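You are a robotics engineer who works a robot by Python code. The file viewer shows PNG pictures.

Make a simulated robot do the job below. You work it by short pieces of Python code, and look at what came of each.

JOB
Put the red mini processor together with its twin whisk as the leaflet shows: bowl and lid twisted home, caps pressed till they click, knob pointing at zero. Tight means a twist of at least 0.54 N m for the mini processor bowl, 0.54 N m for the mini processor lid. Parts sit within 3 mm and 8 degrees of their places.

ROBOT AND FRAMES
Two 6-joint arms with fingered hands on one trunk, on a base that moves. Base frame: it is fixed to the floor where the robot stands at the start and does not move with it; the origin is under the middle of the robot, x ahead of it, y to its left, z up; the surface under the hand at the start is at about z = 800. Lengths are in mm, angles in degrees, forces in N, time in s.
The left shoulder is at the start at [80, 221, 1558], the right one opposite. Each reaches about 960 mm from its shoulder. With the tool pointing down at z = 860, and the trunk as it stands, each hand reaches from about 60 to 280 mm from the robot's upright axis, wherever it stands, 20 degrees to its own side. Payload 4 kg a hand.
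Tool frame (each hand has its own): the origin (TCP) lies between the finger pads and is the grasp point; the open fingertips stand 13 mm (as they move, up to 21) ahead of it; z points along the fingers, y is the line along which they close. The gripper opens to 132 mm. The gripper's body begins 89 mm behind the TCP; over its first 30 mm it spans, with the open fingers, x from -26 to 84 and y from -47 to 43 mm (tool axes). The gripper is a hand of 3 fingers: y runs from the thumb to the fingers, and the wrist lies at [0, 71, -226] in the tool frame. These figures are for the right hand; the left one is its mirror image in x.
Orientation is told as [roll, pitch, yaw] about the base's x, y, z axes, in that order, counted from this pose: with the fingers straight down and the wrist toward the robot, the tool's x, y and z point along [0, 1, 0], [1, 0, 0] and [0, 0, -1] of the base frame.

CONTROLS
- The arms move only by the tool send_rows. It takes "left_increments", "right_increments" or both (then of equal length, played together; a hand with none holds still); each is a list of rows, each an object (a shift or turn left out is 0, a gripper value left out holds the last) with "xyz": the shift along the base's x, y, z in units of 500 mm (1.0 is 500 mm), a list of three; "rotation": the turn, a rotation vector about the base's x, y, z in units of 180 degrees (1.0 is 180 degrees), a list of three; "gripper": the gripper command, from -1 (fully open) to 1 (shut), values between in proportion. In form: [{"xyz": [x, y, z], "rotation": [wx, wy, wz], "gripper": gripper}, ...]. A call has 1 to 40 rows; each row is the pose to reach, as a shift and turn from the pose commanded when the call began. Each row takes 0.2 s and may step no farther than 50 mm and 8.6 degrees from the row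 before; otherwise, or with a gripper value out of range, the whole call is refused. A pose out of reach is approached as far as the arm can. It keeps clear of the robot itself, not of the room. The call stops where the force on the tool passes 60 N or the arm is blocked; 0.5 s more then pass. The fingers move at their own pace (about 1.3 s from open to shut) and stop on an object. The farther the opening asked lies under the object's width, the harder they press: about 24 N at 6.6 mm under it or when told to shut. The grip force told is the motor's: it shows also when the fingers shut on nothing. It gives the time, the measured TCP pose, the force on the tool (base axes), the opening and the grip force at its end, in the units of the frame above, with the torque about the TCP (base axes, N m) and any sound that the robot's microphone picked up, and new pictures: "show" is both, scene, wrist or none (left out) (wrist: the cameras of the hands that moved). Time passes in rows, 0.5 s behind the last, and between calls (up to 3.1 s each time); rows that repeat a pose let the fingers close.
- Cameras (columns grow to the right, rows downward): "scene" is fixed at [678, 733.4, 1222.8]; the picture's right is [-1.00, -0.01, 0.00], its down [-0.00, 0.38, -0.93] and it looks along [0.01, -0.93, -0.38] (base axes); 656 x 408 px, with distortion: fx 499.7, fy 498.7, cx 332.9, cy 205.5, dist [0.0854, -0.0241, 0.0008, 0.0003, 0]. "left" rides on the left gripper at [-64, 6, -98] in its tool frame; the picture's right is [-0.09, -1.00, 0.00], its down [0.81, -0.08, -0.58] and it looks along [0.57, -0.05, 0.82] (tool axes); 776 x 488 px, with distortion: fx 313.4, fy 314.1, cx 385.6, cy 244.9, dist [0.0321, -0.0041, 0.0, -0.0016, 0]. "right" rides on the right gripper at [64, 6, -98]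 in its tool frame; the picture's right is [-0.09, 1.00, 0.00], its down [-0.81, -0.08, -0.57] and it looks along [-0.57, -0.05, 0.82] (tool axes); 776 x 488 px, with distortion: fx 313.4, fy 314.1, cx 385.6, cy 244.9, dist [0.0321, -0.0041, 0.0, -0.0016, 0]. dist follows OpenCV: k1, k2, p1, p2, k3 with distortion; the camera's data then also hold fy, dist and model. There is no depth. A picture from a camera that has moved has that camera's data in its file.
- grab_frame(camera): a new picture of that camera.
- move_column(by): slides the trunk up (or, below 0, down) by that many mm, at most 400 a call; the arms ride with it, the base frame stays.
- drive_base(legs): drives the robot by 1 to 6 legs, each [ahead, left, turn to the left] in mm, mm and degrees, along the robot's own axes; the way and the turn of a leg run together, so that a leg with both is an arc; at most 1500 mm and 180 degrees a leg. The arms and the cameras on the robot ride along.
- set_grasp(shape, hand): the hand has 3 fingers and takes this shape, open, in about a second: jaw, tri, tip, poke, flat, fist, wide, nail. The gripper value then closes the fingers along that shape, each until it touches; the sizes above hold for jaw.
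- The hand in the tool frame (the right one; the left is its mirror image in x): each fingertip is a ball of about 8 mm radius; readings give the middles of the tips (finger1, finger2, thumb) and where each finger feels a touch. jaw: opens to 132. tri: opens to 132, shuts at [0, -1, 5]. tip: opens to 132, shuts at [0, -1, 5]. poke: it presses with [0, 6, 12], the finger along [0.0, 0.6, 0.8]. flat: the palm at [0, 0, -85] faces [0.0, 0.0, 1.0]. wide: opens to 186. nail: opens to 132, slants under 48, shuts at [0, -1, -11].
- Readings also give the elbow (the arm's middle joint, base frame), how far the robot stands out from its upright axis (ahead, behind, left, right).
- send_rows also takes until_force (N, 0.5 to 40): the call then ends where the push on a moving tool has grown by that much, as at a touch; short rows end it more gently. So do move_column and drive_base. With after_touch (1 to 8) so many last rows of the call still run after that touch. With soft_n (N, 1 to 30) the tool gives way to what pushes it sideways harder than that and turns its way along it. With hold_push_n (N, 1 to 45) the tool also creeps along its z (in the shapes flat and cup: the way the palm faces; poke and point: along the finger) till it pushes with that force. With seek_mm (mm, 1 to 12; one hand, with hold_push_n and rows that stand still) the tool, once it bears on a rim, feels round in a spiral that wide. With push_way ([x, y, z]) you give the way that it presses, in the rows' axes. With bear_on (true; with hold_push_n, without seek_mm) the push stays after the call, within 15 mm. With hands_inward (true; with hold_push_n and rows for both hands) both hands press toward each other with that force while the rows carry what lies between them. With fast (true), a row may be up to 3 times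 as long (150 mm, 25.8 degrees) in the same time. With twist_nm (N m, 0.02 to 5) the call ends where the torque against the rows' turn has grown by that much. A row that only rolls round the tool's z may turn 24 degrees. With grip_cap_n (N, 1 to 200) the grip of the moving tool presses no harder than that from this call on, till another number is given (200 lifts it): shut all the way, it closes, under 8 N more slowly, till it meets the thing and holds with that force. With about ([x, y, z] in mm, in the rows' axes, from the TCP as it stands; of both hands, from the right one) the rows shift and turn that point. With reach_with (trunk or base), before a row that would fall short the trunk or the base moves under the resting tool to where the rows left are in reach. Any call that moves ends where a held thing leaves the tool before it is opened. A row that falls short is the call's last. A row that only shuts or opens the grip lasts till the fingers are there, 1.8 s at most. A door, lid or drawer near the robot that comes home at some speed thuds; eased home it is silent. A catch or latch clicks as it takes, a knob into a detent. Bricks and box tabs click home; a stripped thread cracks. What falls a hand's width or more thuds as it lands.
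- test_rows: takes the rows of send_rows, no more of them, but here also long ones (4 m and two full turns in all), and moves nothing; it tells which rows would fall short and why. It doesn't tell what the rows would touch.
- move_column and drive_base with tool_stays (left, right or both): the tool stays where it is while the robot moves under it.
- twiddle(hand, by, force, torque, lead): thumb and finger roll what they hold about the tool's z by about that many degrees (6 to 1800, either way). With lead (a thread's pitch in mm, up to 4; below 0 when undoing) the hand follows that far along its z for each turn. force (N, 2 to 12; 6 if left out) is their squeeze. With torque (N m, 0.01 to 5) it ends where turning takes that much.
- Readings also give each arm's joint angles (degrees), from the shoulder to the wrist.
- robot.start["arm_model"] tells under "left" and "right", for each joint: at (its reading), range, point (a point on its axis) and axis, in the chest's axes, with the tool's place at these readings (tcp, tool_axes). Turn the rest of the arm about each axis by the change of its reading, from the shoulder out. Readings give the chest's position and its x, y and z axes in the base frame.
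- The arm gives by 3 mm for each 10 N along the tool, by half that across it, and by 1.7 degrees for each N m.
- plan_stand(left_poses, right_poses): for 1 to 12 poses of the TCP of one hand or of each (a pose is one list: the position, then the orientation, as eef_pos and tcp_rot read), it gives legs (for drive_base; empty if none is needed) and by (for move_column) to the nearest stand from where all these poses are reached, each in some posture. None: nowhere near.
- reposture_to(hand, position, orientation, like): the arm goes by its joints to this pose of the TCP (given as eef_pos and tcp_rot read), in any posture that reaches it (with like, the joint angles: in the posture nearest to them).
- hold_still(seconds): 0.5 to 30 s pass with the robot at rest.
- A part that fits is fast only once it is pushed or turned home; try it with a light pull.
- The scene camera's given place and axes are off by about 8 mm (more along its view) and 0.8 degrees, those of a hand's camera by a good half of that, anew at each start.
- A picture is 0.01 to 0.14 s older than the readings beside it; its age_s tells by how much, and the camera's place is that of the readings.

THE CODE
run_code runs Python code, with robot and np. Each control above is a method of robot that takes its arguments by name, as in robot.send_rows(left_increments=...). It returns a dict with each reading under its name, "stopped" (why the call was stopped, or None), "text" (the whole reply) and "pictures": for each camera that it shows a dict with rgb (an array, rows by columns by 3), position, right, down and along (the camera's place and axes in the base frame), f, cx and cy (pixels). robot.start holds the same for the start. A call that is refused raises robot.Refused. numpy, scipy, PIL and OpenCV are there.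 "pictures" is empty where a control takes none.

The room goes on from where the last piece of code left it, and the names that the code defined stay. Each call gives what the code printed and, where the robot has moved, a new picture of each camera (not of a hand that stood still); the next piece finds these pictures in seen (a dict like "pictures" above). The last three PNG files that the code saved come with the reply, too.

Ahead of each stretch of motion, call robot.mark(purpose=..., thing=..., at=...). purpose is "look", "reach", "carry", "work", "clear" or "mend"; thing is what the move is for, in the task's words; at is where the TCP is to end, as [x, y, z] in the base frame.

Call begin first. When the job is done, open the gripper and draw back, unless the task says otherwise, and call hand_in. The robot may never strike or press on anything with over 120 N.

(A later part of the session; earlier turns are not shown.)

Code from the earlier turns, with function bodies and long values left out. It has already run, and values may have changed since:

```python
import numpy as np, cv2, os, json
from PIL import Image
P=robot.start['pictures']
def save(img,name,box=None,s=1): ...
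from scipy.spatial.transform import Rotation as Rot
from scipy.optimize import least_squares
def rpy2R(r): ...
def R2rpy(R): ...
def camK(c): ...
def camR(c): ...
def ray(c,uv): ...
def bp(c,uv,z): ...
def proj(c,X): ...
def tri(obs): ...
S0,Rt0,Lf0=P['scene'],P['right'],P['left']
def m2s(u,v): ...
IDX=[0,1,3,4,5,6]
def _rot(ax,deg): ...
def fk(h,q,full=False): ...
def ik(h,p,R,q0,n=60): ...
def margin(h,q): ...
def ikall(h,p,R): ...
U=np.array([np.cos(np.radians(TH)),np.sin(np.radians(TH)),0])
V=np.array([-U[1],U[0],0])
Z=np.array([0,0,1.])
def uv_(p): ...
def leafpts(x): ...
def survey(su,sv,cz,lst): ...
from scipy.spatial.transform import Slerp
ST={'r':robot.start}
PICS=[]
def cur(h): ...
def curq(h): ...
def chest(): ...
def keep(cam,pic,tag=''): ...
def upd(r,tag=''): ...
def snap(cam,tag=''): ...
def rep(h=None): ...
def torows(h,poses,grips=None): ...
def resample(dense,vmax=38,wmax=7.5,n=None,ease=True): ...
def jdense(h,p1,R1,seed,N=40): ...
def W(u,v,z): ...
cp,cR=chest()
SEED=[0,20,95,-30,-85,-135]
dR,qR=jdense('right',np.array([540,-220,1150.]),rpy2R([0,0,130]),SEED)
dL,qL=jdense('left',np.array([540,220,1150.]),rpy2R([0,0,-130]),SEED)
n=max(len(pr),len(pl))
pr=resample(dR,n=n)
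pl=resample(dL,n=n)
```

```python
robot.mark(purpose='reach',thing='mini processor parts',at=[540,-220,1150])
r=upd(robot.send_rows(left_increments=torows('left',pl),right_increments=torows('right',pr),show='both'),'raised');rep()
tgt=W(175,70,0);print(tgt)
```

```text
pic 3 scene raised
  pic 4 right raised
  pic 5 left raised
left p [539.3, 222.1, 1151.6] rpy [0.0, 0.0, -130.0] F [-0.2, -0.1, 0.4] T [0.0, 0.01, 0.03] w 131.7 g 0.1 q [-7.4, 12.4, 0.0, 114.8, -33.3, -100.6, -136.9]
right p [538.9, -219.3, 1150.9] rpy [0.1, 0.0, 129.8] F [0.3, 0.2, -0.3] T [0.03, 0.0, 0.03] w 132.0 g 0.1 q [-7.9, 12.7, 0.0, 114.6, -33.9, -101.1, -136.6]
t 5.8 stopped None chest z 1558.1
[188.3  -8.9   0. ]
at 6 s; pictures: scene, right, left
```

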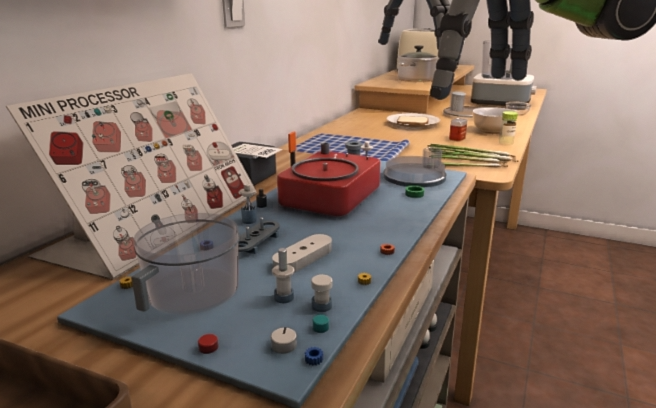

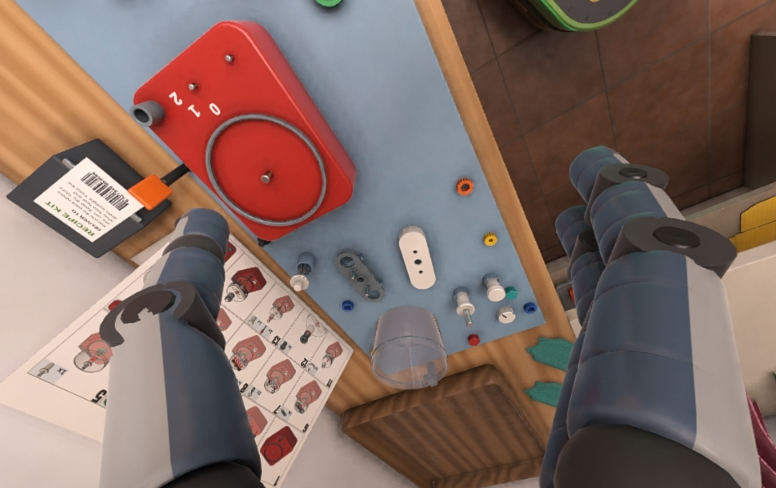

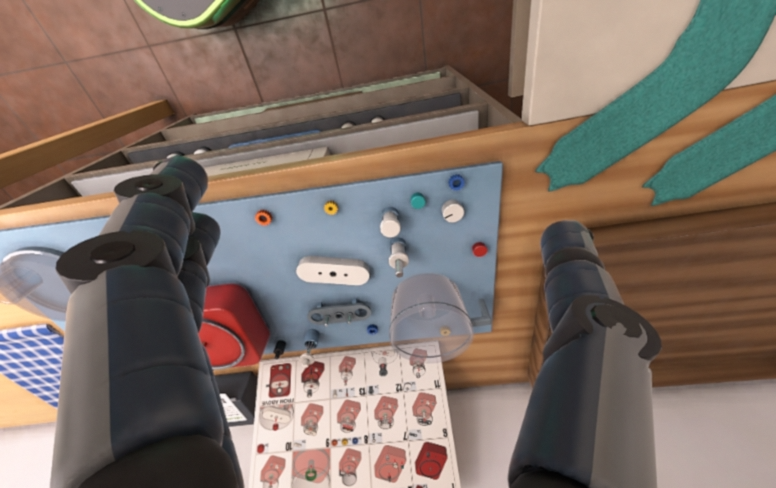

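```python
L1,R1=PICS[5],PICS[4]
print('white table',uv_(bp(L1,(524,122),800)),uv_(bp(L1,(531,0),800)))
print('table edge',uv_(bp(L1,(524,124),800)),uv_(bp(L1,(0,208),800)))
print('shelf foot',uv_(bp(L1,(447,68),0)),uv_(bp(L1,(165,128),0)), 'right leg',uv_(bp(L1,(168,108),0)))
print('estop',tri([(Lf0,(577,94)),(L1,(185,-8))]))
for z in (200,250): print(bp(L1,(213,24),z),bp(Lf0,(548,130),z),bp(R1,(556,27),z))
save(L1['rgb'],'a.png',(220,150,520,488),4)
save(R1['rgb'],'b.png',(100,0,560,400),3)
```

```text
white table [478.4 600.7 800. ] [347.3 597.9 800. ]
table edge [481.  600.9 800. ] [ 469.4 -197.1  800. ]
shelf foot [503.2 621.4   0. ] [ 517.7 -447.9    0. ] right leg [ 455.2 -396.     0. ]
estop (array([344.9,  67.6, 667.7]), [np.float64(49.8), np.float64(43.8)])
[ 231.5 -130.6  200. ] [166.6 233.1 200. ] [234.6 135.  200. ]
[ 243.6 -112.1  250. ] [192.9 221.9 250. ] [246.5 116.4 250. ]
at 6 s; pictures: a.png, b.png
```

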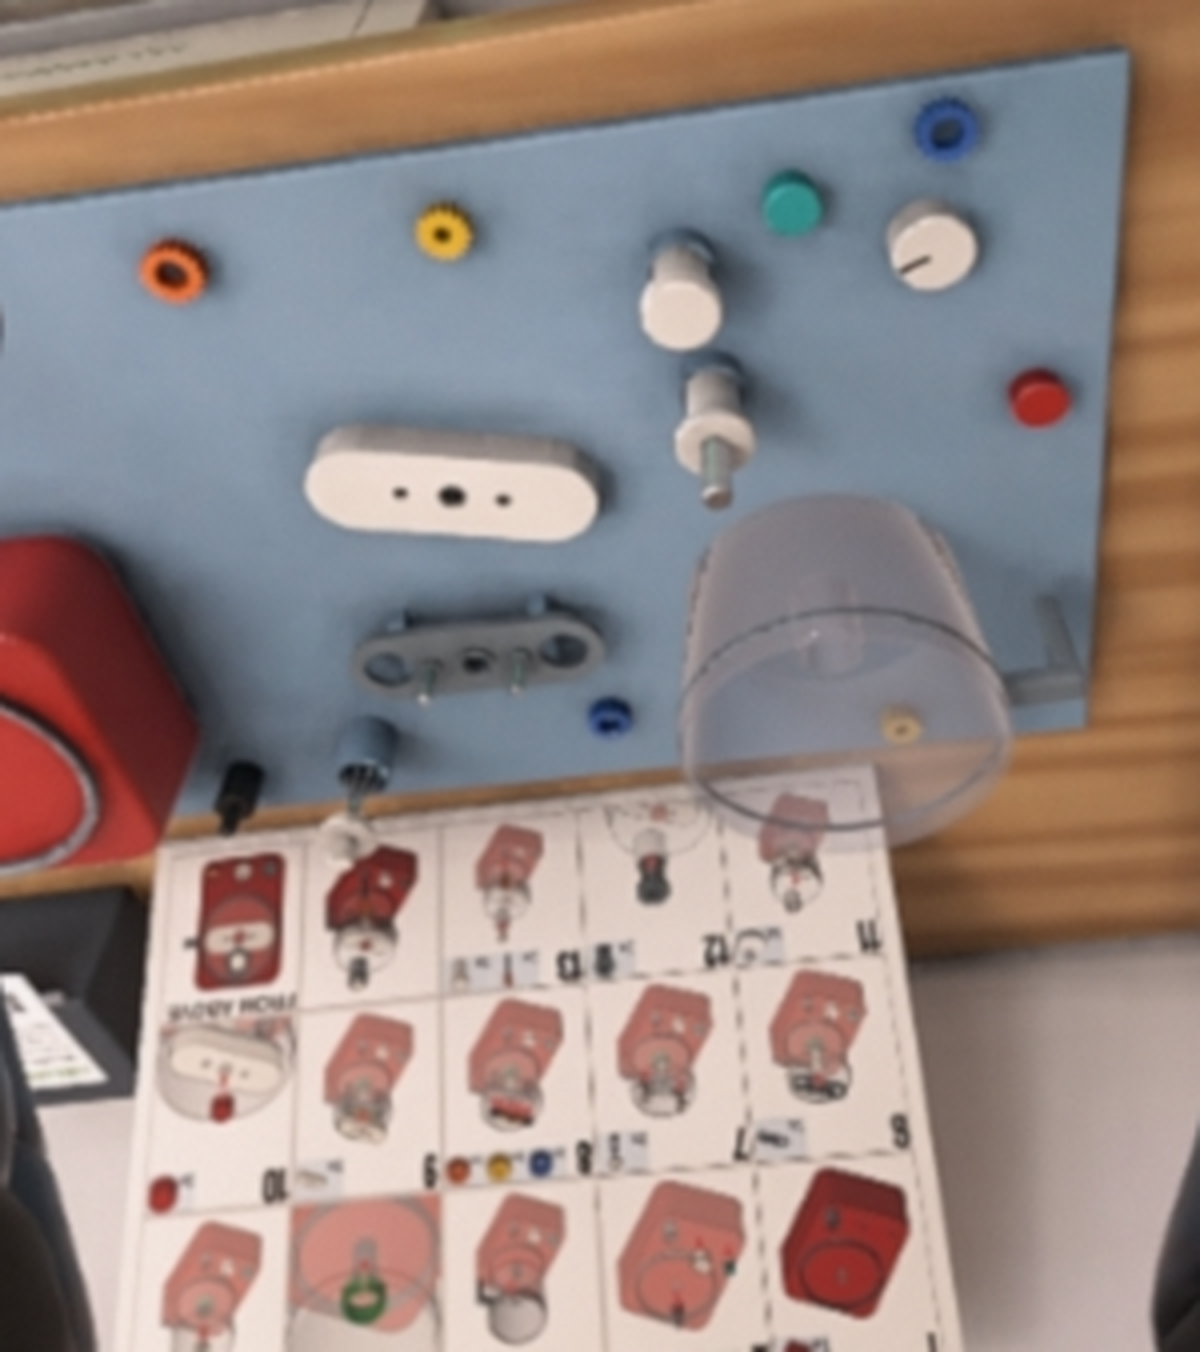

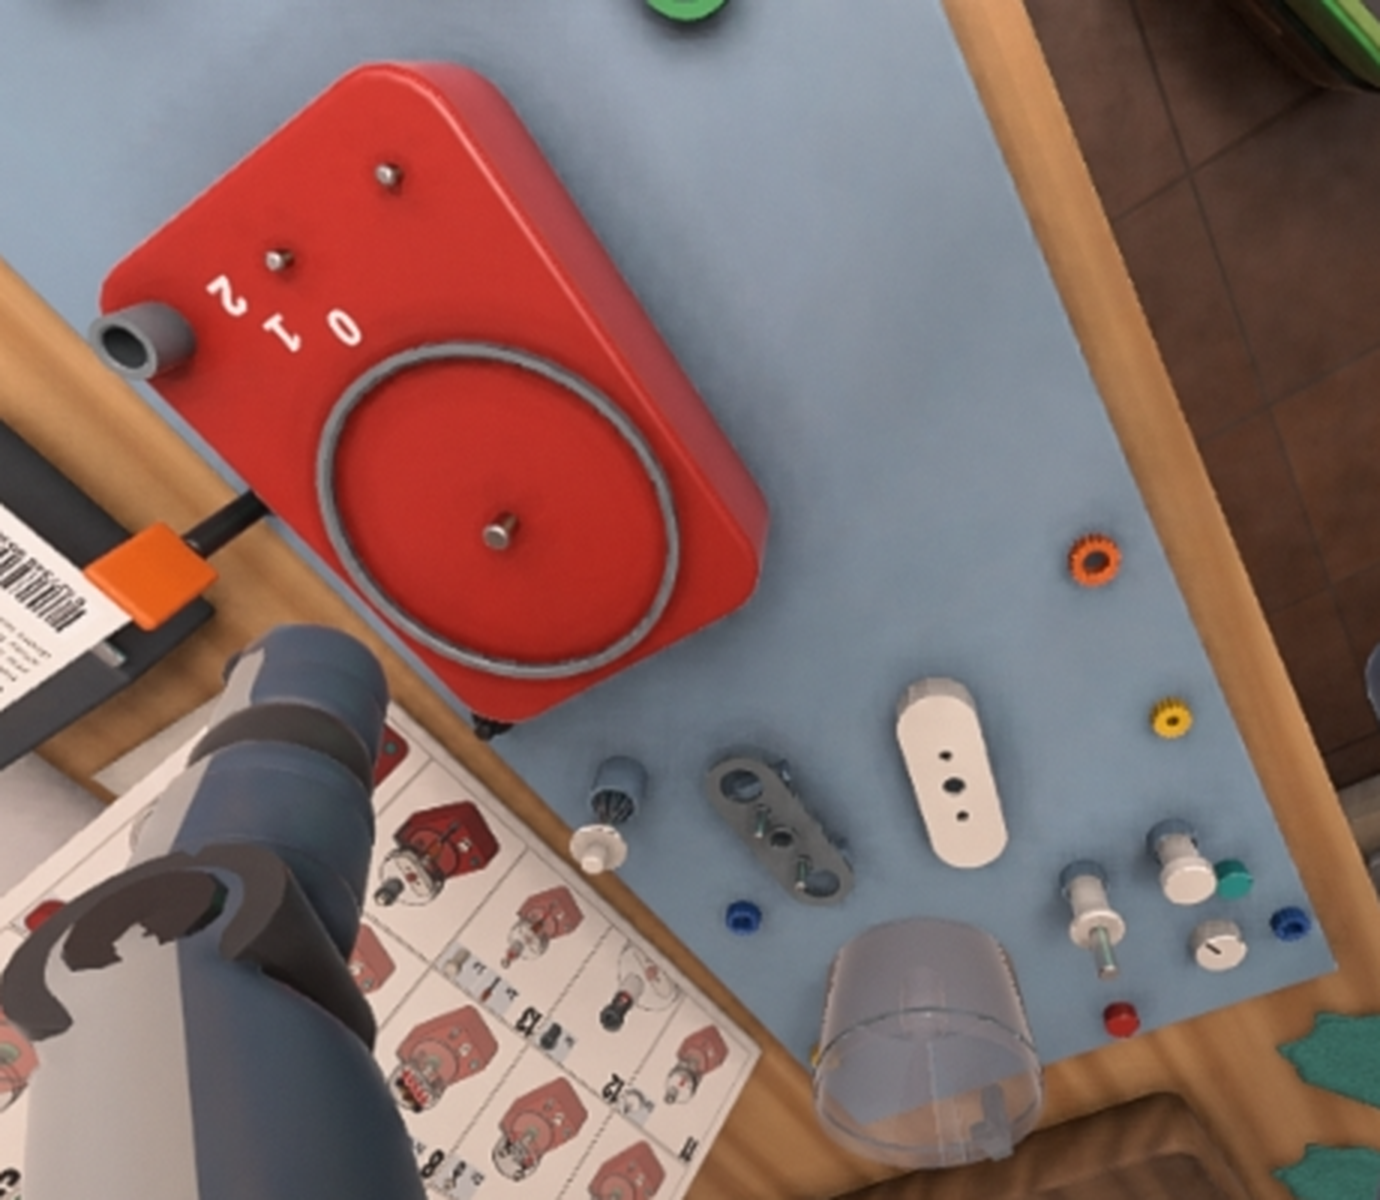

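```python
robot.mark(purpose='reach',thing='mini processor parts',at=list(W(705,-150,1000)))
r=upd(robot.drive_base(legs=[[171,33,-24.4]]),'drove');print(r['text']);
a=snap('left','high');b=snap('right','high')
r=upd(robot.move_column(by=-160));rep()
print(uv_(chest()[0]))
c=snap('left','low');d=snap('right','low')
save(np.vstack([a['rgb'],b['rgb']]),'a.png',s=1.3)
```

```text
pic 6 scene drove
time_s: 8.0
left_eef_pos: [756.1, -26.0, 1148.9]
left_tcp_rot: [0.0, -0.1, -154.6]
left_ft_force: [-0.3, 0.5, -0.8]
left_torque: [-0.01, 0.0, -0.01]
left_width: 131.7
left_grasp_force: 0.0
left_shape: jaw
left_fingertips: [[-11.8, 73.7, 5.0], [12.8, 74.0, 4.6], [0.0, -74.8, 4.7]]
left_joint angles: [-7.4, 12.4, 0.0, 114.7, -33.3, -100.6, -136.9]
left_elbow: [436.2, 101.3, 1201.4]
right_eef_pos: [573.6, -427.0, 1150.5]
right_tcp_rot: [0.2, -0.2, 105.3]
right_ft_force: [0.1, -0.6, 0.7]
right_torque: [0.01, -0.02, 0.03]
right_width: 132.0
right_grasp_force: 0.0
right_shape: jaw
right_fingertips: [[12.1, 73.7, 4.7], [-11.5, 74.1, 4.9], [-0.1, -74.9, 4.2]]
right_joint angles: [-7.9, 12.8, 0.0, 114.6, -33.9, -101.1, -136.6]
right_elbow: [266.3, -271.6, 1200.5]
trunk travel left (down, up): [-811.0, 29.0]
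robot x, y, heading: [171.1, -7.4, -24.3]
stands out: [603.0, 290.0, 301.0, 302.0]
chest position: [176.7, -5.3, 1558.3]
chest axes: [[0.9105, -0.4135, -0.0041], [0.4135, 0.9105, 0.0002], [0.0036, -0.0019, 1.0]]
  pic 7 left high
  pic 8 right high
left p [753.4, -24.7, 991.4] rpy [0.1, 0.0, -154.6] F [-0.2, -0.3, 0.5] T [0.02, -0.02, 0.02] w 131.7 g 0.0 q [-7.4, 12.4, 0.0, 114.8, -33.3, -100.6, -136.9]
right p [571.7, -425.8, 992.2] rpy [0.2, -0.1, 105.3] F [-0.2, 0.9, -0.1] T [-0.01, -0.01, 0.0] w 132.0 g 0.0 q [-7.9, 12.7, 0.0, 114.6, -33.9, -101.2, -136.6]
t 10.6 stopped None chest z 1399.8
[ 160.9   67.3 1399.8]
  pic 9 left low
  pic 10 right low
at 11 s; pictures: scene, right, left, a.png
```

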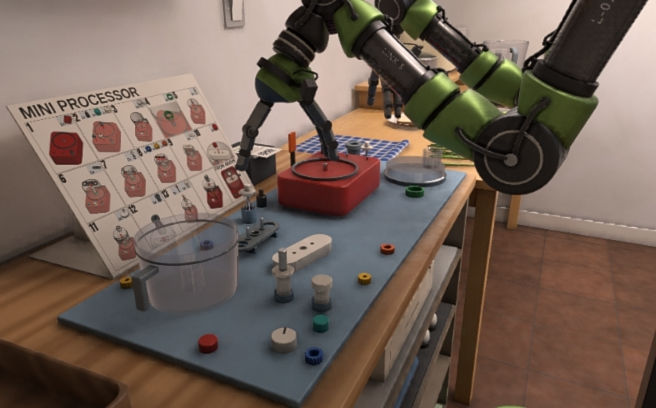

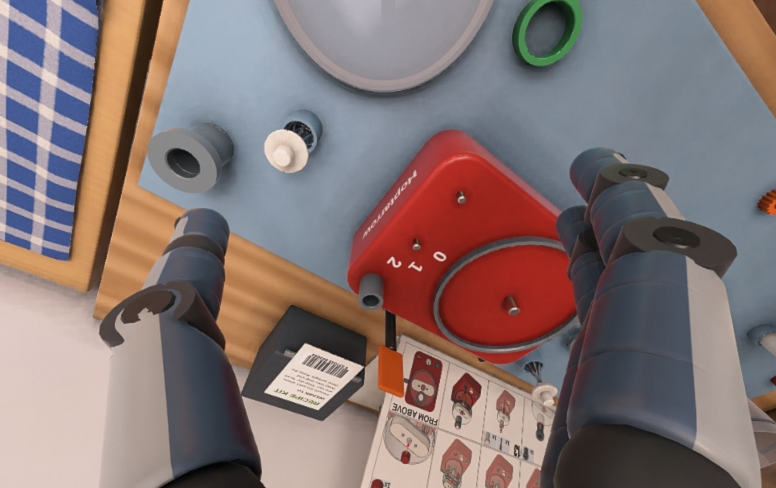

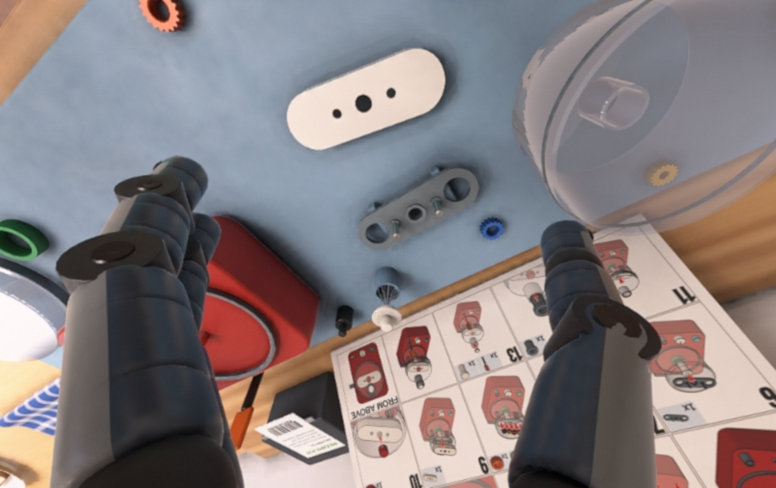

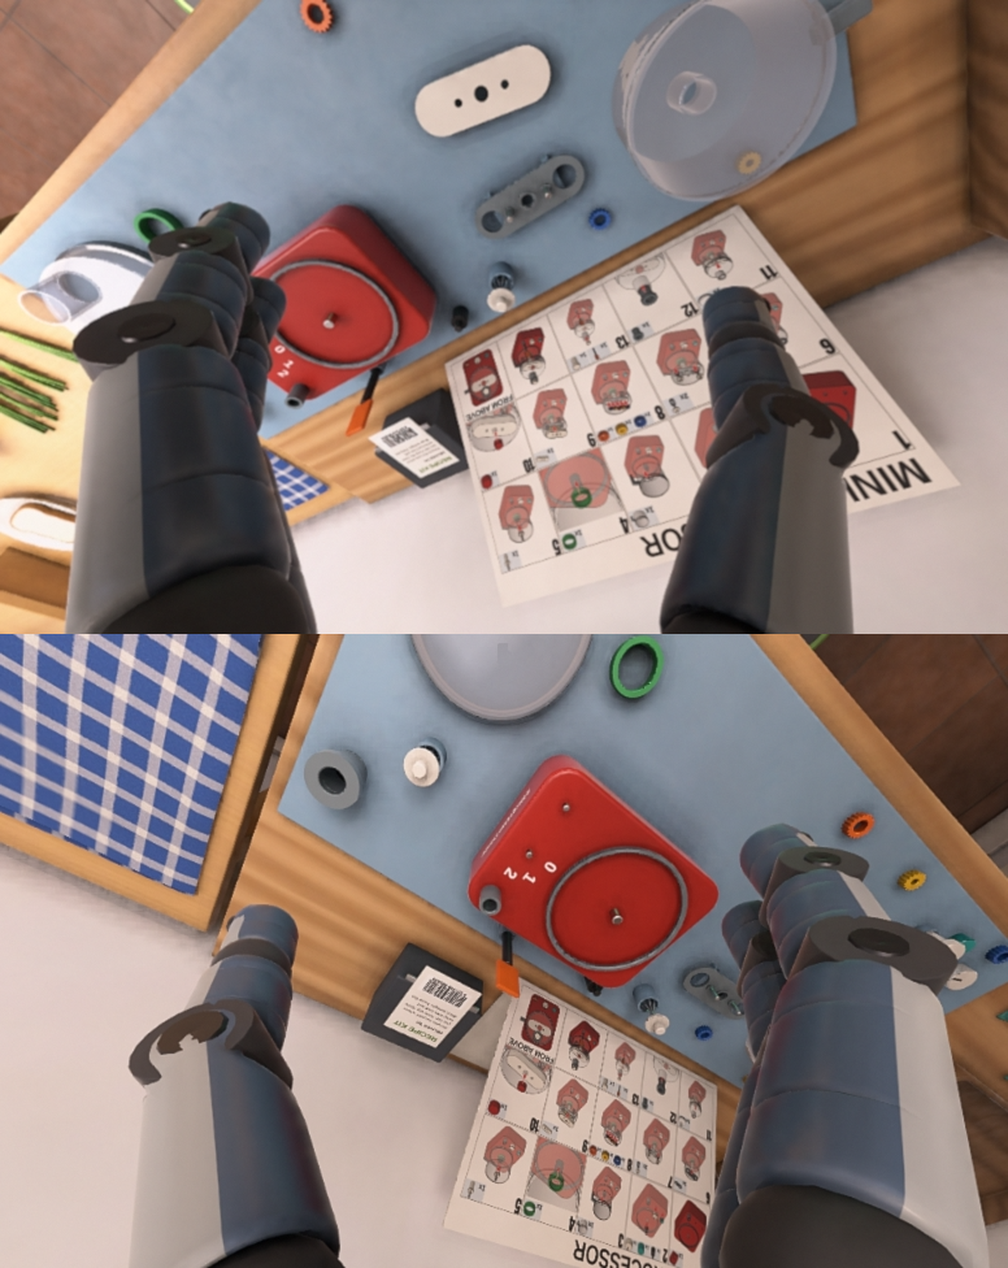

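```python
def warp(c,o,ex,ey,w,h,s,interp=cv2.INTER_CUBIC):
    xs,ys=np.meshgrid((np.arange(int(w*s))+.5)/s,(np.arange(int(h*s))+.5)/s)
    X=o+xs[...,None]*ex+ys[...,None]*ey
    uv=proj(c,X.reshape(-1,3)).reshape(*xs.shape,2).astype(np.float32)
    return cv2.remap(c['rgb'],uv[...,0],uv[...,1],interp)
L7,R8,L9,R10=PICS[7:11]
ob=[(L7,0,(737/1.3,205/1.3)),(L7,1,(961/1.3,484/1.3)),(L7,2,(502/1.3,607/1.3)),(L7,3,(445/1.3,363/1.3)),(L9,3,(331,352)),(L9,0,(642,214)),(L1,0,(438,341)),(L1,3,(259,361)),(R1,0,(353,350))]
r=least_squares(lambda x:np.concatenate([proj(c,leafpts(x)[i])-uv for c,i,uv in ob]),[1040,20,-.4,.6,400,300]);print(r.x,np.degrees(r.x[2:4]),r.fun);LP=leafpts(r.x);print([uv_(p) for p in LP]);LW,LH=r.x[4:]
ex=(LP[2]-LP[1])/LW;ey=(LP[0]-LP[1])/LH
save(warp(L9,LP[1]+ey*90,ex,ey,LW,LH-85,3.5),'a.png')
save(warp(R8,LP[1],ex,ey,LW,LH,3.2),'b.png')
save(warp(L7,LP[1],ex,ey,LW,LH,3.2),'c.png')
```

```text
[1025.4   25.4   -0.4    0.5  410.9  296.7] [-25.2  29.7] [-0.  -0.8 -0.3 -0.1 -0.1  0.4 -0.3 -0.8 -1.3  0.7 -0.9 -0.8  1.   1.9  2.4  1.6 -0.8  1.7]
[array([922.5, 448.4, 805. ]), array([1069.7,  446.6, 1062.6]), array([1064.9,   35.8, 1062.6]), array([917.7,  37.5, 805. ])]
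at 11 s; pictures: a.png, b.png, c.png
```

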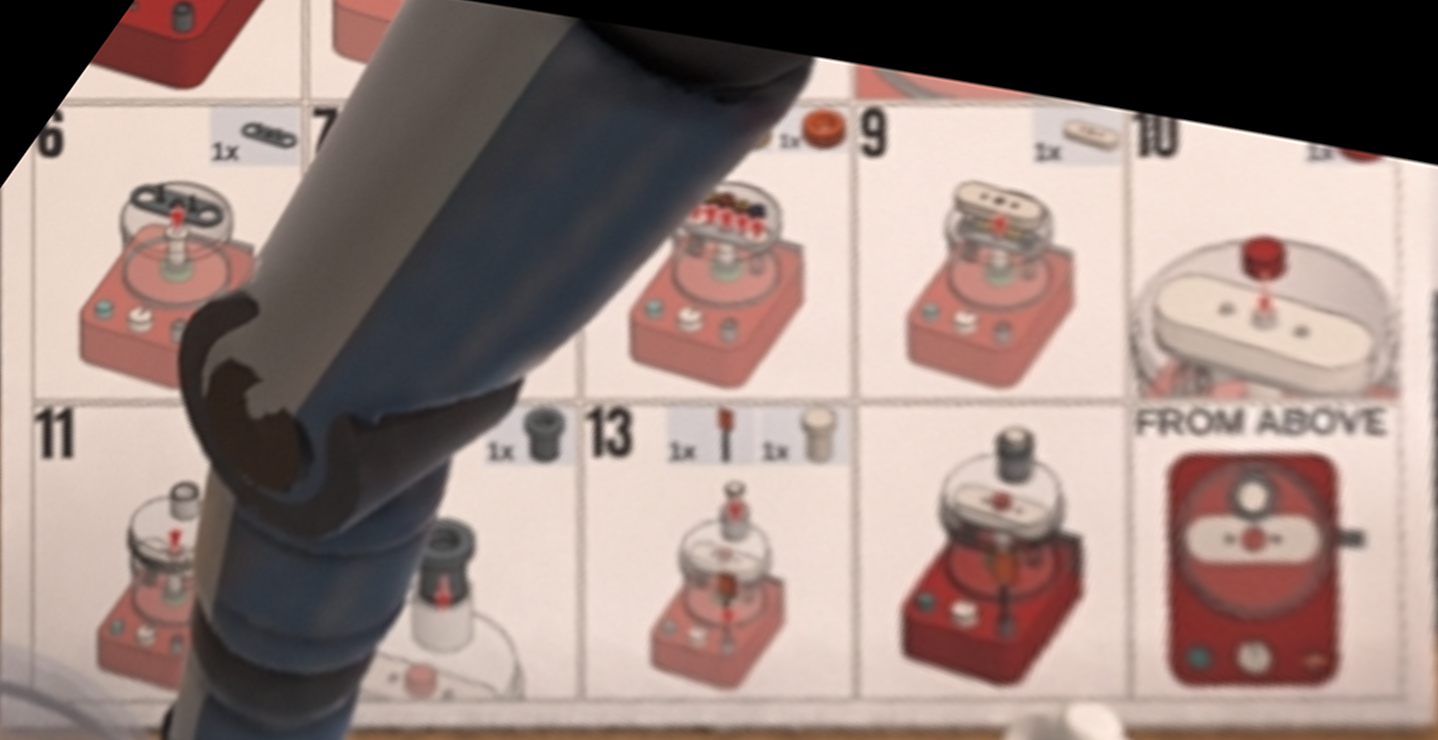

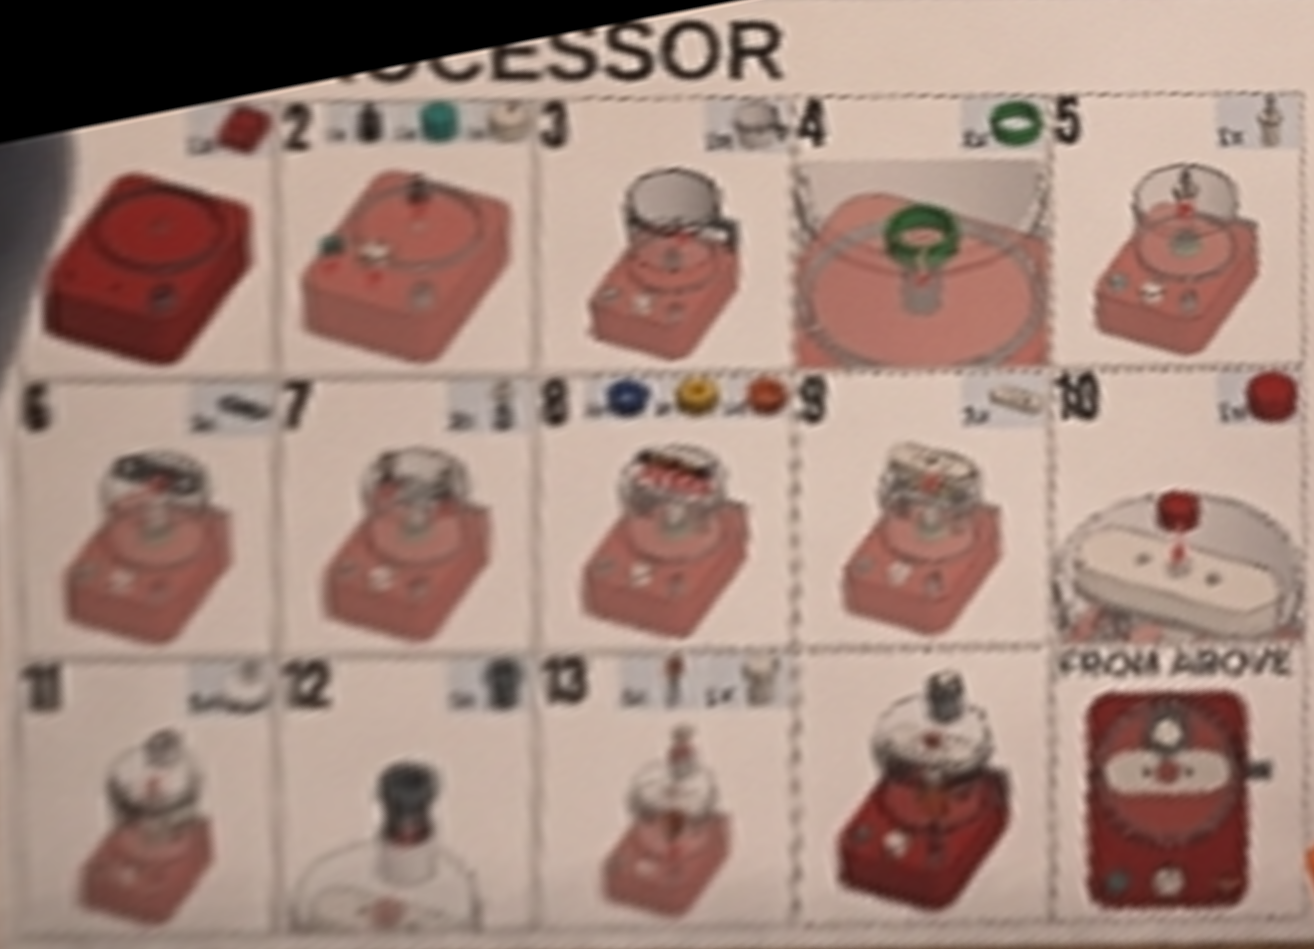

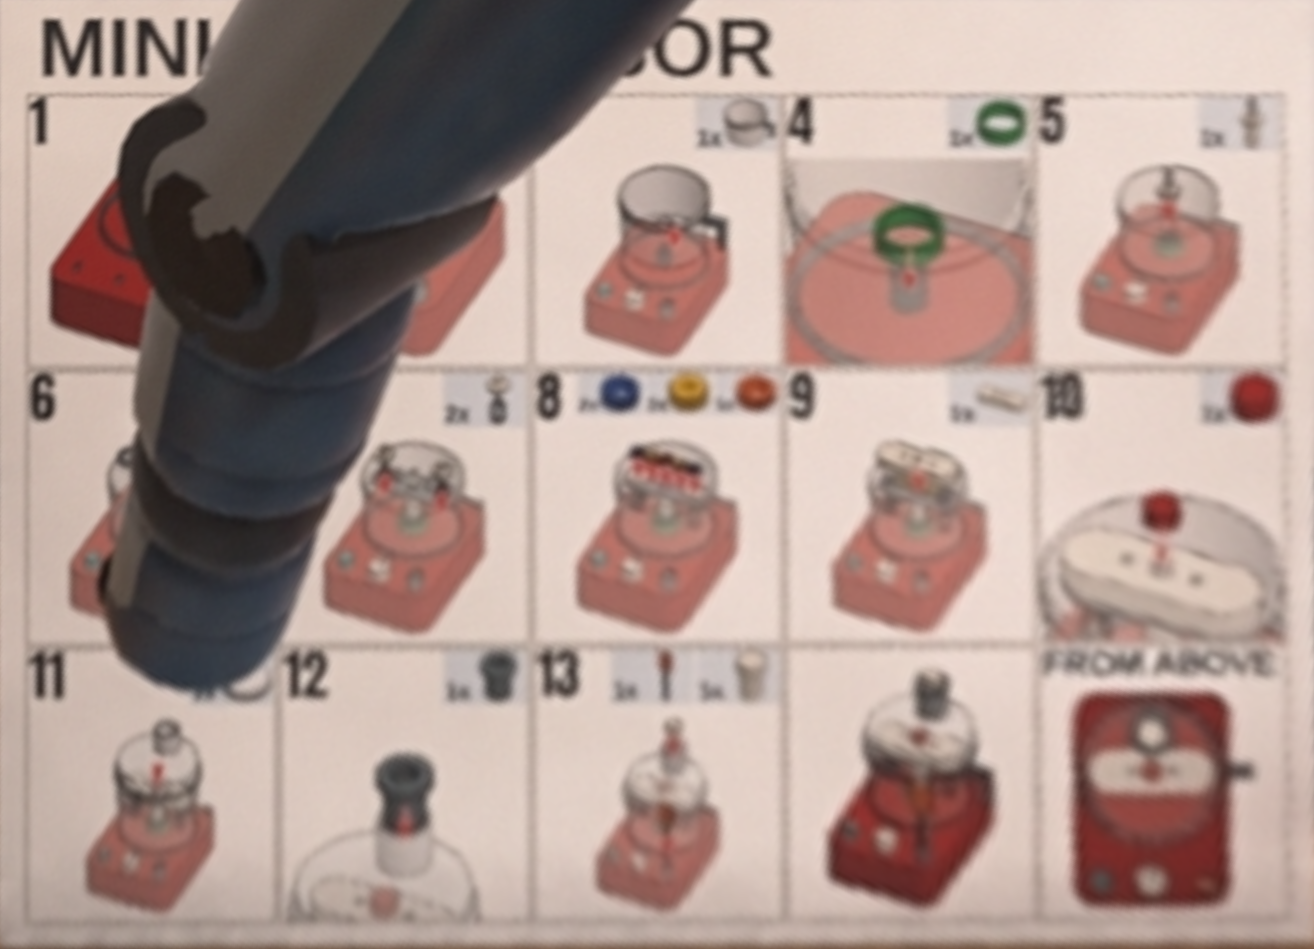

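```python
np.set_printoptions(precision=2)
for i in range(3): snap('left','rep');print(ST['r']['left_eef_pos'],PICS[-1]['position'])
for d in PICS:
    if d['cam']!='scene':
        print(d['id'],d['cam'],d['hR'].T@(d['position']-d['hp']),Rot.from_matrix(d['hR'].T@camR(d)).as_rotvec(degrees=True),d['age_s'])
print(robot.grab_frame(camera='left').keys())
print(seen['left']['position'],seen['right']['position'],PICS[9]['position'],PICS[10]['position'])
for h in ('left','right'):
    cp,cR=chest();p,R=fk(h,curq(h));print(h,cR@p+cp-cur(h)[0])
```

```text
pic 11 left rep
[753.4, -24.7, 991.4] [ 720.6   30.6 1087.6]
  pic 12 left rep
[753.4, -24.7, 991.4] [ 720.6   30.6 1087.6]
  pic 13 left rep
[753.4, -24.7, 991.4] [ 720.6   30.6 1087.6]
1 right [ 64.1    6.33 -98.21] [-26.51 -29.03  92.09] 0.036
2 left [-64.63   7.33 -96.53] [-26.46  29.02 -91.92] 0.03
4 right [ 64.01   7.11 -97.59] [-26.52 -29.08  92.  ] 0.016
5 left [-63.99   7.75 -95.7 ] [-26.61  29.15 -91.88] 0.044
7 left [-63.73   7.55 -98.59] [-26.5   29.21 -92.07] 0.019
8 right [ 63.65   6.15 -97.46] [-26.41 -29.19  91.78] 0.025
9 left [-63.86   5.91 -96.31] [-26.58  29.14 -92.06] 0.028
10 right [ 64.41   7.02 -97.66] [-26.52 -29.19  91.89] 0.034
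11 left [-63.86   5.91 -96.31] [-26.58  29.14 -92.06] 0.028
12 left [-63.86   5.91 -96.31] [-26.58  29.14 -92.06] 0.028
13 left [-63.86   5.91 -96.31] [-26.58  29.14 -92.06] 0.028
dict_keys(['stopped', 'text', 'taken', 'pictures'])
[ 720.6   30.6 1087.6] [ 508.1 -436.1 1090.1] [ 720.6   30.6 1087.6] [ 508.1 -436.1 1090.1]
left [-4.32  1.63  2.01]
right [-4.62  2.22  2.6 ]
at 11 s; pictures: none, as the robot has not moved
```

```python
del PICS[11:]
def c7(x,y): return (x/1.3,y/1.3)
def c8(x,y): return (x/1.3,y/1.3-488)
def c5(x,y): return (220+x/4,150+y/4)
def c4(x,y): return (100+x/3,y/3)
def c1(x,y): return (200+x/2.5,40+y/2.5)
def c2(x,y): return (x/3,y/3)
OB={
'cover_c':{0:m2s(886,447),4:c4(953,785),5:c5(452,496),7:c7(481,93),9:(363.5,103)},
'cover_l':{0:m2s(854,464),4:c4(962,816),5:c5(503,499),7:c7(505,84),9:(391,92.5)},
'cover_r':{0:m2s(918,432),4:c4(945,755),5:c5(400,493),7:c7(458,103),9:(337,113.5)},
'shaft':{1:c1(906,563),4:c4(496,534),7:c7(328,323),8:c8(618,918),10:(514,311)},
'pin_teal':{1:c1(526,766),4:c4(386,174),8:c8(566,807),10:(460,200)},
'pin_knob':{1:c1(673,802),4:c4(276,259),8:c8(527,855),10:(415,247)},
'zero':{1:c1(708,734),4:c4(344,328),8:c8(550,867),10:(440,256.5)},
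'holder':{1:c1(839,891),4:c4(123,343),7:c7(295,403),8:c8(489,905),10:(370.5,299)},
'orange':{0:m2s(1181,445),4:c4(1095,562),5:c5(173,273),7:c7(316,14),8:c8(859,825),9:(158,11)},
'yellow1':{0:m2s(1101,547),2:c2(1132,169),4:c4(1172,720),5:c5(442,235),8:c8(913,881)},
'knob':{0:m2s(818,755),2:c2(749,679),4:c4(1220,948),5:c5(932,252)},
'teal':{0:m2s(948,698),2:c2(888,590),5:c5(792,208)},
'blue1':{0:m2s(924,815),2:c2(881,747),4:c4(1291,925),5:c5(947,133)},
'redcap':{0:m2s(553,768),4:c4(1122,1023),5:c5(1041,402)},
'pusher':{0:m2s(951,556),2:c2(850,457),4:c4(1191,883),5:c5(680,315)},
'spindle':{0:m2s(815,456),2:c2(500,391),4:c4(1108,968),5:c5(716,497)},
'blue2':{0:m2s(548,430),4:c4(742,921),5:c5(610,722),7:c7(600,220),9:(492.5,230)},
'yellow2':{0:m2s(268,560),5:c5(901,729),7:c7(751,164),9:(665,176)},
'whisk1':{0:m2s(690,228),4:c4(593,865),7:c7(502,303),9:(386,328),8:c8(659,1029)},
'whisk2':{1:c1(523,963),8:c8(418,768),10:(280.5,158)},
'dpusher':{1:c1(587,985),8:c8(331,779),10:(182,163)},
'green':{0:m2s(1277,240),1:c1(210,554),8:c8(637,665),10:(547,28)},
'coupling':{0:m2s(739,244),7:c7(459,328),9:(342,334),5:c5(228,829)},
'carrier_c':{0:m2s(718,393),4:c4(781,838),5:c5(478,663),7:c7(527,200),9:(415.5,213.5)},
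'matFL':{0:m2s(878,992),2:c2(863,863),4:c4(1337,969),5:c5(1129,48)},
}
X={}
for k,o in OB.items():
    X[k],e=tri([(PICS[i],np.array(uv)) for i,uv in o.items()]);print(k,uv_(X[k]),[float(a) for a in e])
```

```text
cover_c [674.15 282.28 831.47] [6.1, 3.5, 2.9, 1.1, 2.7]
cover_l [680.   303.95 831.74] [5.9, 3.1, 3.1, 0.9, 2.1]
cover_r [668.3  260.75 831.48] [5.7, 3.5, 2.9, 0.7, 3.1]
shaft [751.04  27.9  892.17] [9.7, 2.6, 0.7, 1.4, 0.4]
pin_teal [698.66 -82.88 882.98] [5.9, 3.5, 1.8, 1.3]
pin_knob [751.5  -84.22 882.38] [5.5, 3.7, 0.8, 1.8]
zero [750.96 -57.17 876.29] [5.8, 3.0, 0.9, 1.8]
holder [808.16 -89.42 898.97] [7.9, 3.9, 0.9, 0.5, 1.9]
orange [551.81 200.36 820.17] [6.5, 3.1, 2.8, 2.4, 3.2, 4.9]
yellow1 [552.33 309.16 821.48] [5.7, 5.7, 2.9, 2.2, 2.6]
knob [590.45 494.15 825.41] [5.0, 3.2, 3.4, 1.8]
teal [565.03 443.53 825.81] [3.5, 1.4, 3.7]
blue1 [544.23 502.39 820.66] [4.4, 3.4, 3.2, 2.0]
redcap [673.55 537.   821.97] [6.6, 2.6, 1.8]
pusher [583.76 396.01 856.07] [5.7, 2.9, 3.6, 2.9]
spindle [643.35 400.27 890.22] [5.7, 3.4, 3.8, 2.3]
blue2 [846.83 317.6  819.59] [7.2, 2.7, 2.8, 0.4, 1.5]
yellow2 [882.46 467.24 818.16] [6.2, 3.5, 1.4, 2.0]
whisk1 [842.73 189.97 885.91] [7.3, 2.7, 2.8, 1.5, 3.5]
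whisk2 [ 746.32 -202.85  880.05] [3.8, 3.1, 1.3]
dpusher [ 806.46 -264.39  853.13] [3.2, 2.4, 1.4]
green [588.31 -89.61 828.38] [5.1, 10.6, 7.1, 10.4]
coupling [860.34 115.25 849.97] [6.7, 1.4, 3.1, 4.2]
carrier_c [779.65 265.21 830.78] [7.0, 3.2, 2.8, 0.9, 1.7]
matFL [528.59 570.24 809.16] [2.4, 4.2, 2.2, 2.0]
at 11 s; pictures: none, as the robot has not moved
```

```python
from scipy.ndimage import map_coordinates, gaussian_filter
CAL={'left':np.zeros(6),'right':np.zeros(6),'scene':np.zeros(6)}
DP={}   # per picture pose tweak
def corr(d,cal=None,dp=None):
    cal=CAL[d['cam']] if cal is None else cal
    if dp is None: dp=DP.get(d['id'],np.zeros(6))
    R=camR(d);c=dict(d)
    c['position']=np.array(d['position'])+R@cal[:3]+dp[:3]
    R2=Rot.from_rotvec(np.radians(dp[3:])).as_matrix()@R@Rot.from_rotvec(np.radians(cal[3:])).as_matrix()
    c['right'],c['down'],c['along']=R2.T;return c
def C(i): return corr(PICS[i])
def bundle(OB,sp=0.5,sr=0.08,verbose=True,drift=True):
    ids=sorted({i for o in OB.values() for i in o});hid=[i for i in ids if PICS[i]['cam']!='scene'];names=[k for k in OB if len(OB[k])>=2]
    for k in names:
        if k not in X: X[k]=tri([(C(i),np.array(uv)) for i,uv in OB[k].items()])[0]
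    x0=np.r_[CAL['left'],CAL['right'],CAL['scene'],np.zeros(3),np.zeros(6*len(hid)),np.concatenate([X[k] for k in names])]
    per={i:([j for j,k in enumerate(names) if i in OB[k]],np.array([OB[k][i] for k in names if i in OB[k]])) for i in ids}
    def unpack(x):
        cal={'left':x[:6],'right':x[6:12],'scene':x[12:18]};dr=x[18:21];dp={i:x[21+6*j:27+6*j].copy() for j,i in enumerate(hid)}
        raw=np.concatenate([dp[i]/np.r_[[sp]*3,[sr]*3] for i in hid])
        for i in hid:
            if i<6:
                p=PICS[i]['position'];dp[i]=dp[i]+np.r_[dr[0]-np.radians(dr[2])*p[1],dr[1]+np.radians(dr[2])*p[0],0,0,0,dr[2]]
        return cal,dr,dp,raw,x[21+6*len(hid):].reshape(-1,3)
    def f(x,parts=False):
        cal,dr,dp,raw,Xs=unpack(x);res={}
        for i in ids:
            if len(per[i][0])==0: continue
            c=corr(PICS[i],cal[PICS[i]['cam']],dp.get(i,np.zeros(6)));res[i]=(proj(c,Xs[per[i][0]])-per[i][1])
        if parts: return res
        pri=np.r_[cal['left']/np.r_[[3.]*3,[.35]*3],cal['right']/np.r_[[3.]*3,[.35]*3],cal['scene']/np.r_[[8.]*3,[.8]*3],dr/(np.array([3,3,.3]) if drift else 1e-3),raw]
        e=np.concatenate([v.ravel() for v in res.values()])/0.35
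        e=np.sign(e)*np.sqrt(2*4*(np.sqrt(1+e*e/4)-1))
        return np.r_[e,pri]
    r=least_squares(f,x0,method='lm' );cal,dr,dp,raw,Xs=unpack(r.x)
    CAL.update({k:v.copy() for k,v in cal.items()});DP.update(dp)
    for j,k in enumerate(names): X[k]=Xs[j]
    res=f(r.x,True);cov=np.linalg.inv(r.jac.T@r.jac);sd=np.sqrt(np.diag(cov))
    if verbose:
        print('cal',CAL,'drift',dr);print('sd',sd[:21])
        for i in res:
            e=np.linalg.norm(res[i],axis=1);print(i,PICS[i]['cam'],'rms %.2f'%np.sqrt((e**2).mean()),dp.get(i),[(names[j],round(float(a),1)) for j,a in zip(per[i][0],e) if a>1.0])
    return r
r=bundle(OB)
for k in X: print(k,uv_(X[k]))
```

```text
cal {'left': array([ 0.6 , -1.84, -1.35, -0.43,  0.3 , -0.33]), 'right': array([-1.81,  2.59,  0.93, -0.2 , -0.19, -0.08]), 'scene': array([-5.76,  5.92,  0.35, -0.39,  0.77,  0.27])} drift [ 0.27 -2.05  0.16]
sd [0.88 1.36 1.74 0.11 0.12 0.11 0.64 1.36 1.74 0.11 0.09 0.11 2.07 2.81 2.19 0.14 0.12 0.15 0.73 1.04 0.07]
0 scene rms 0.43 None [('matFL', 1.2)]
1 right rms 0.36 [ 0.64 -0.33 -0.03  0.04  0.04  0.09] []
2 left rms 0.39 [ 0.17 -0.33 -0.2   0.    0.01  0.22] []
4 right rms 0.64 [ 1.27 -0.82 -0.2  -0.05  0.02  0.17] [('spindle', 1.1), ('matFL', 1.1)]
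5 left rms 0.39 [-0.64 -0.49  0.04  0.01 -0.02  0.15] []
7 left rms 0.78 [ 0.14  0.17  0.13 -0.02  0.02 -0.  ] [('whisk1', 2.2)]
8 right rms 0.61 [-0.01  0.31  0.22  0.09 -0.05  0.08] [('pin_knob', 1.3)]
9 left rms 0.49 [-0.04 -0.41  0.03 -0.   -0.   -0.02] []
10 right rms 0.71 [-0.12 -0.02  0.02 -0.01 -0.04 -0.02] [('holder', 1.6)]
cover_c [676.06 283.78 826.55]
cover_l [681.97 305.58 826.87]
cover_r [670.44 261.9  826.4 ]
shaft [754.69  27.35 893.54]
pin_teal [701.84 -83.18 886.27]
pin_knob [753.95 -84.45 885.92]
zero [753.61 -57.78 879.42]
holder [811.67 -89.61 901.27]
orange [553.65 201.17 816.06]
yellow1 [553.71 311.87 816.43]
knob [591.25 498.71 820.68]
teal [564.18 446.62 819.24]
blue1 [544.43 507.08 815.81]
redcap [675.63 541.37 818.26]
pusher [585.   398.59 850.26]
spindle [645.12 403.87 886.09]
blue2 [849.5  319.66 816.48]
yellow2 [882.22 470.64 816.27]
whisk1 [845.48 190.11 883.69]
whisk2 [ 748.17 -202.83  884.06]
dpusher [ 807.7  -263.95  857.6 ]
green [586.88 -90.52 819.84]
coupling [864.77 113.2  844.35]
carrier_c [782.32 266.64 826.85]
matFL [528.3  575.35 804.07]
at 11 s; pictures: none, as the robot has not moved
```

```python
from PIL import ImageDraw
def circ(c,r,n=48,a0=0,a1=360):
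    a=np.radians(np.linspace(a0,a1,n));return np.array(c,float)+r*np.c_[np.cos(a),np.sin(a),0*a]
def view(c,Xc,half=30,size=400,curves=(),label='',up=Z):
    """virtual pinhole view looking at Xc, upright, half = half width in mm"""
    o=np.array(c['position']);d=np.array(Xc)-o;D=np.linalg.norm(d);d=d/D
    ex=np.cross(d,up if abs(d@up)<0.995 else U);ex/=np.linalg.norm(ex);ey=np.cross(d,ex);s=size/(2*half)
    im=Image.fromarray(warp(c,Xc-half*ex-half*ey,ex,ey,2*half+1e-6,2*half+1e-6,s,cv2.INTER_LANCZOS4));dr=ImageDraw.Draw(im)
    for j,cv in enumerate(curves):
        Y=np.atleast_2d(cv)-o;t=D/(Y@d);q=np.c_[(Y@ex)*t+half,(Y@ey)*t+half]*s
        col=[(0,255,0),(255,255,0),(0,255,255),(255,0,255)][j%4]
        for x,y in q: dr.ellipse([x-.8,y-.8,x+.8,y+.8],fill=col)
    dr.text((3,3),'%s #%s el%.0f D%.0f'%(label,c.get('id'),np.degrees(np.arcsin(-d[2])),D),fill=(255,255,0))
    return im
def ortho(c,Xc,half=30,size=400,curves=(),label=''):
    """top view on the plane z=Xc[2]; up = U, right = -V"""
    s=size/(2*half);Xc=np.array(Xc,float)
    im=Image.fromarray(warp(c,Xc+half*V+half*U,-V,-U,2*half+1e-6,2*half+1e-6,s,cv2.INTER_LANCZOS4));dr=ImageDraw.Draw(im);o=np.array(c['position'])
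    for j,cv in enumerate(curves):
        Y=np.atleast_2d(cv)-o;Y=o+Y*((Xc[2]-o[2])/Y[:,2])[:,None]-Xc;q=np.c_[half-Y@V,half-Y@U]*s
        col=[(0,255,0),(255,255,0),(0,255,255),(255,0,255)][j%4]
        for x,y in q: dr.ellipse([x-.8,y-.8,x+.8,y+.8],fill=col)
    dr.text((3,3),'%s #%s'%(label,c.get('id')),fill=(255,255,0));return im
def mont(ims,name,cols=4):
    w=max(i.width for i in ims);h=max(i.height for i in ims);cols=min(cols,len(ims));M=Image.new('RGB',(w*cols,h*((len(ims)+cols-1)//cols)))
    for k,i in enumerate(ims): M.paste(i,((k%cols)*w,(k//cols)*h))
    M.save(name)
def vline(p,z0,z1,step=5): return np.array([[p[0],p[1],z] for z in np.arange(z0,z1+.1,step)])
def at(p,z): return np.array([p[0],p[1],z],float)
ims=[]
for k,ids,zc in [('coupling',[0,9,1,7],825),('teal',[0,2,5,4],815),('knob',[0,2,5,4],815)]:
    for i in ids: ims.append(view(C(i),at(X[k],zc),30,360,[vline(X[k],806,846)],k))
mont(ims,'a.png')
ims=[]
for k,ids,zc in [('shaft',[0,1,10,4],885),('pin_knob',[0,1,10,4],882),('holder',[0,1,10,4],890)]:
    for i in ids: ims.append(view(C(i),at(X[k],zc),25,360,[vline(X[k],876,901)],k))
mont(ims,'b.png')
```

```text
at 11 s; pictures: a.png, b.png
```

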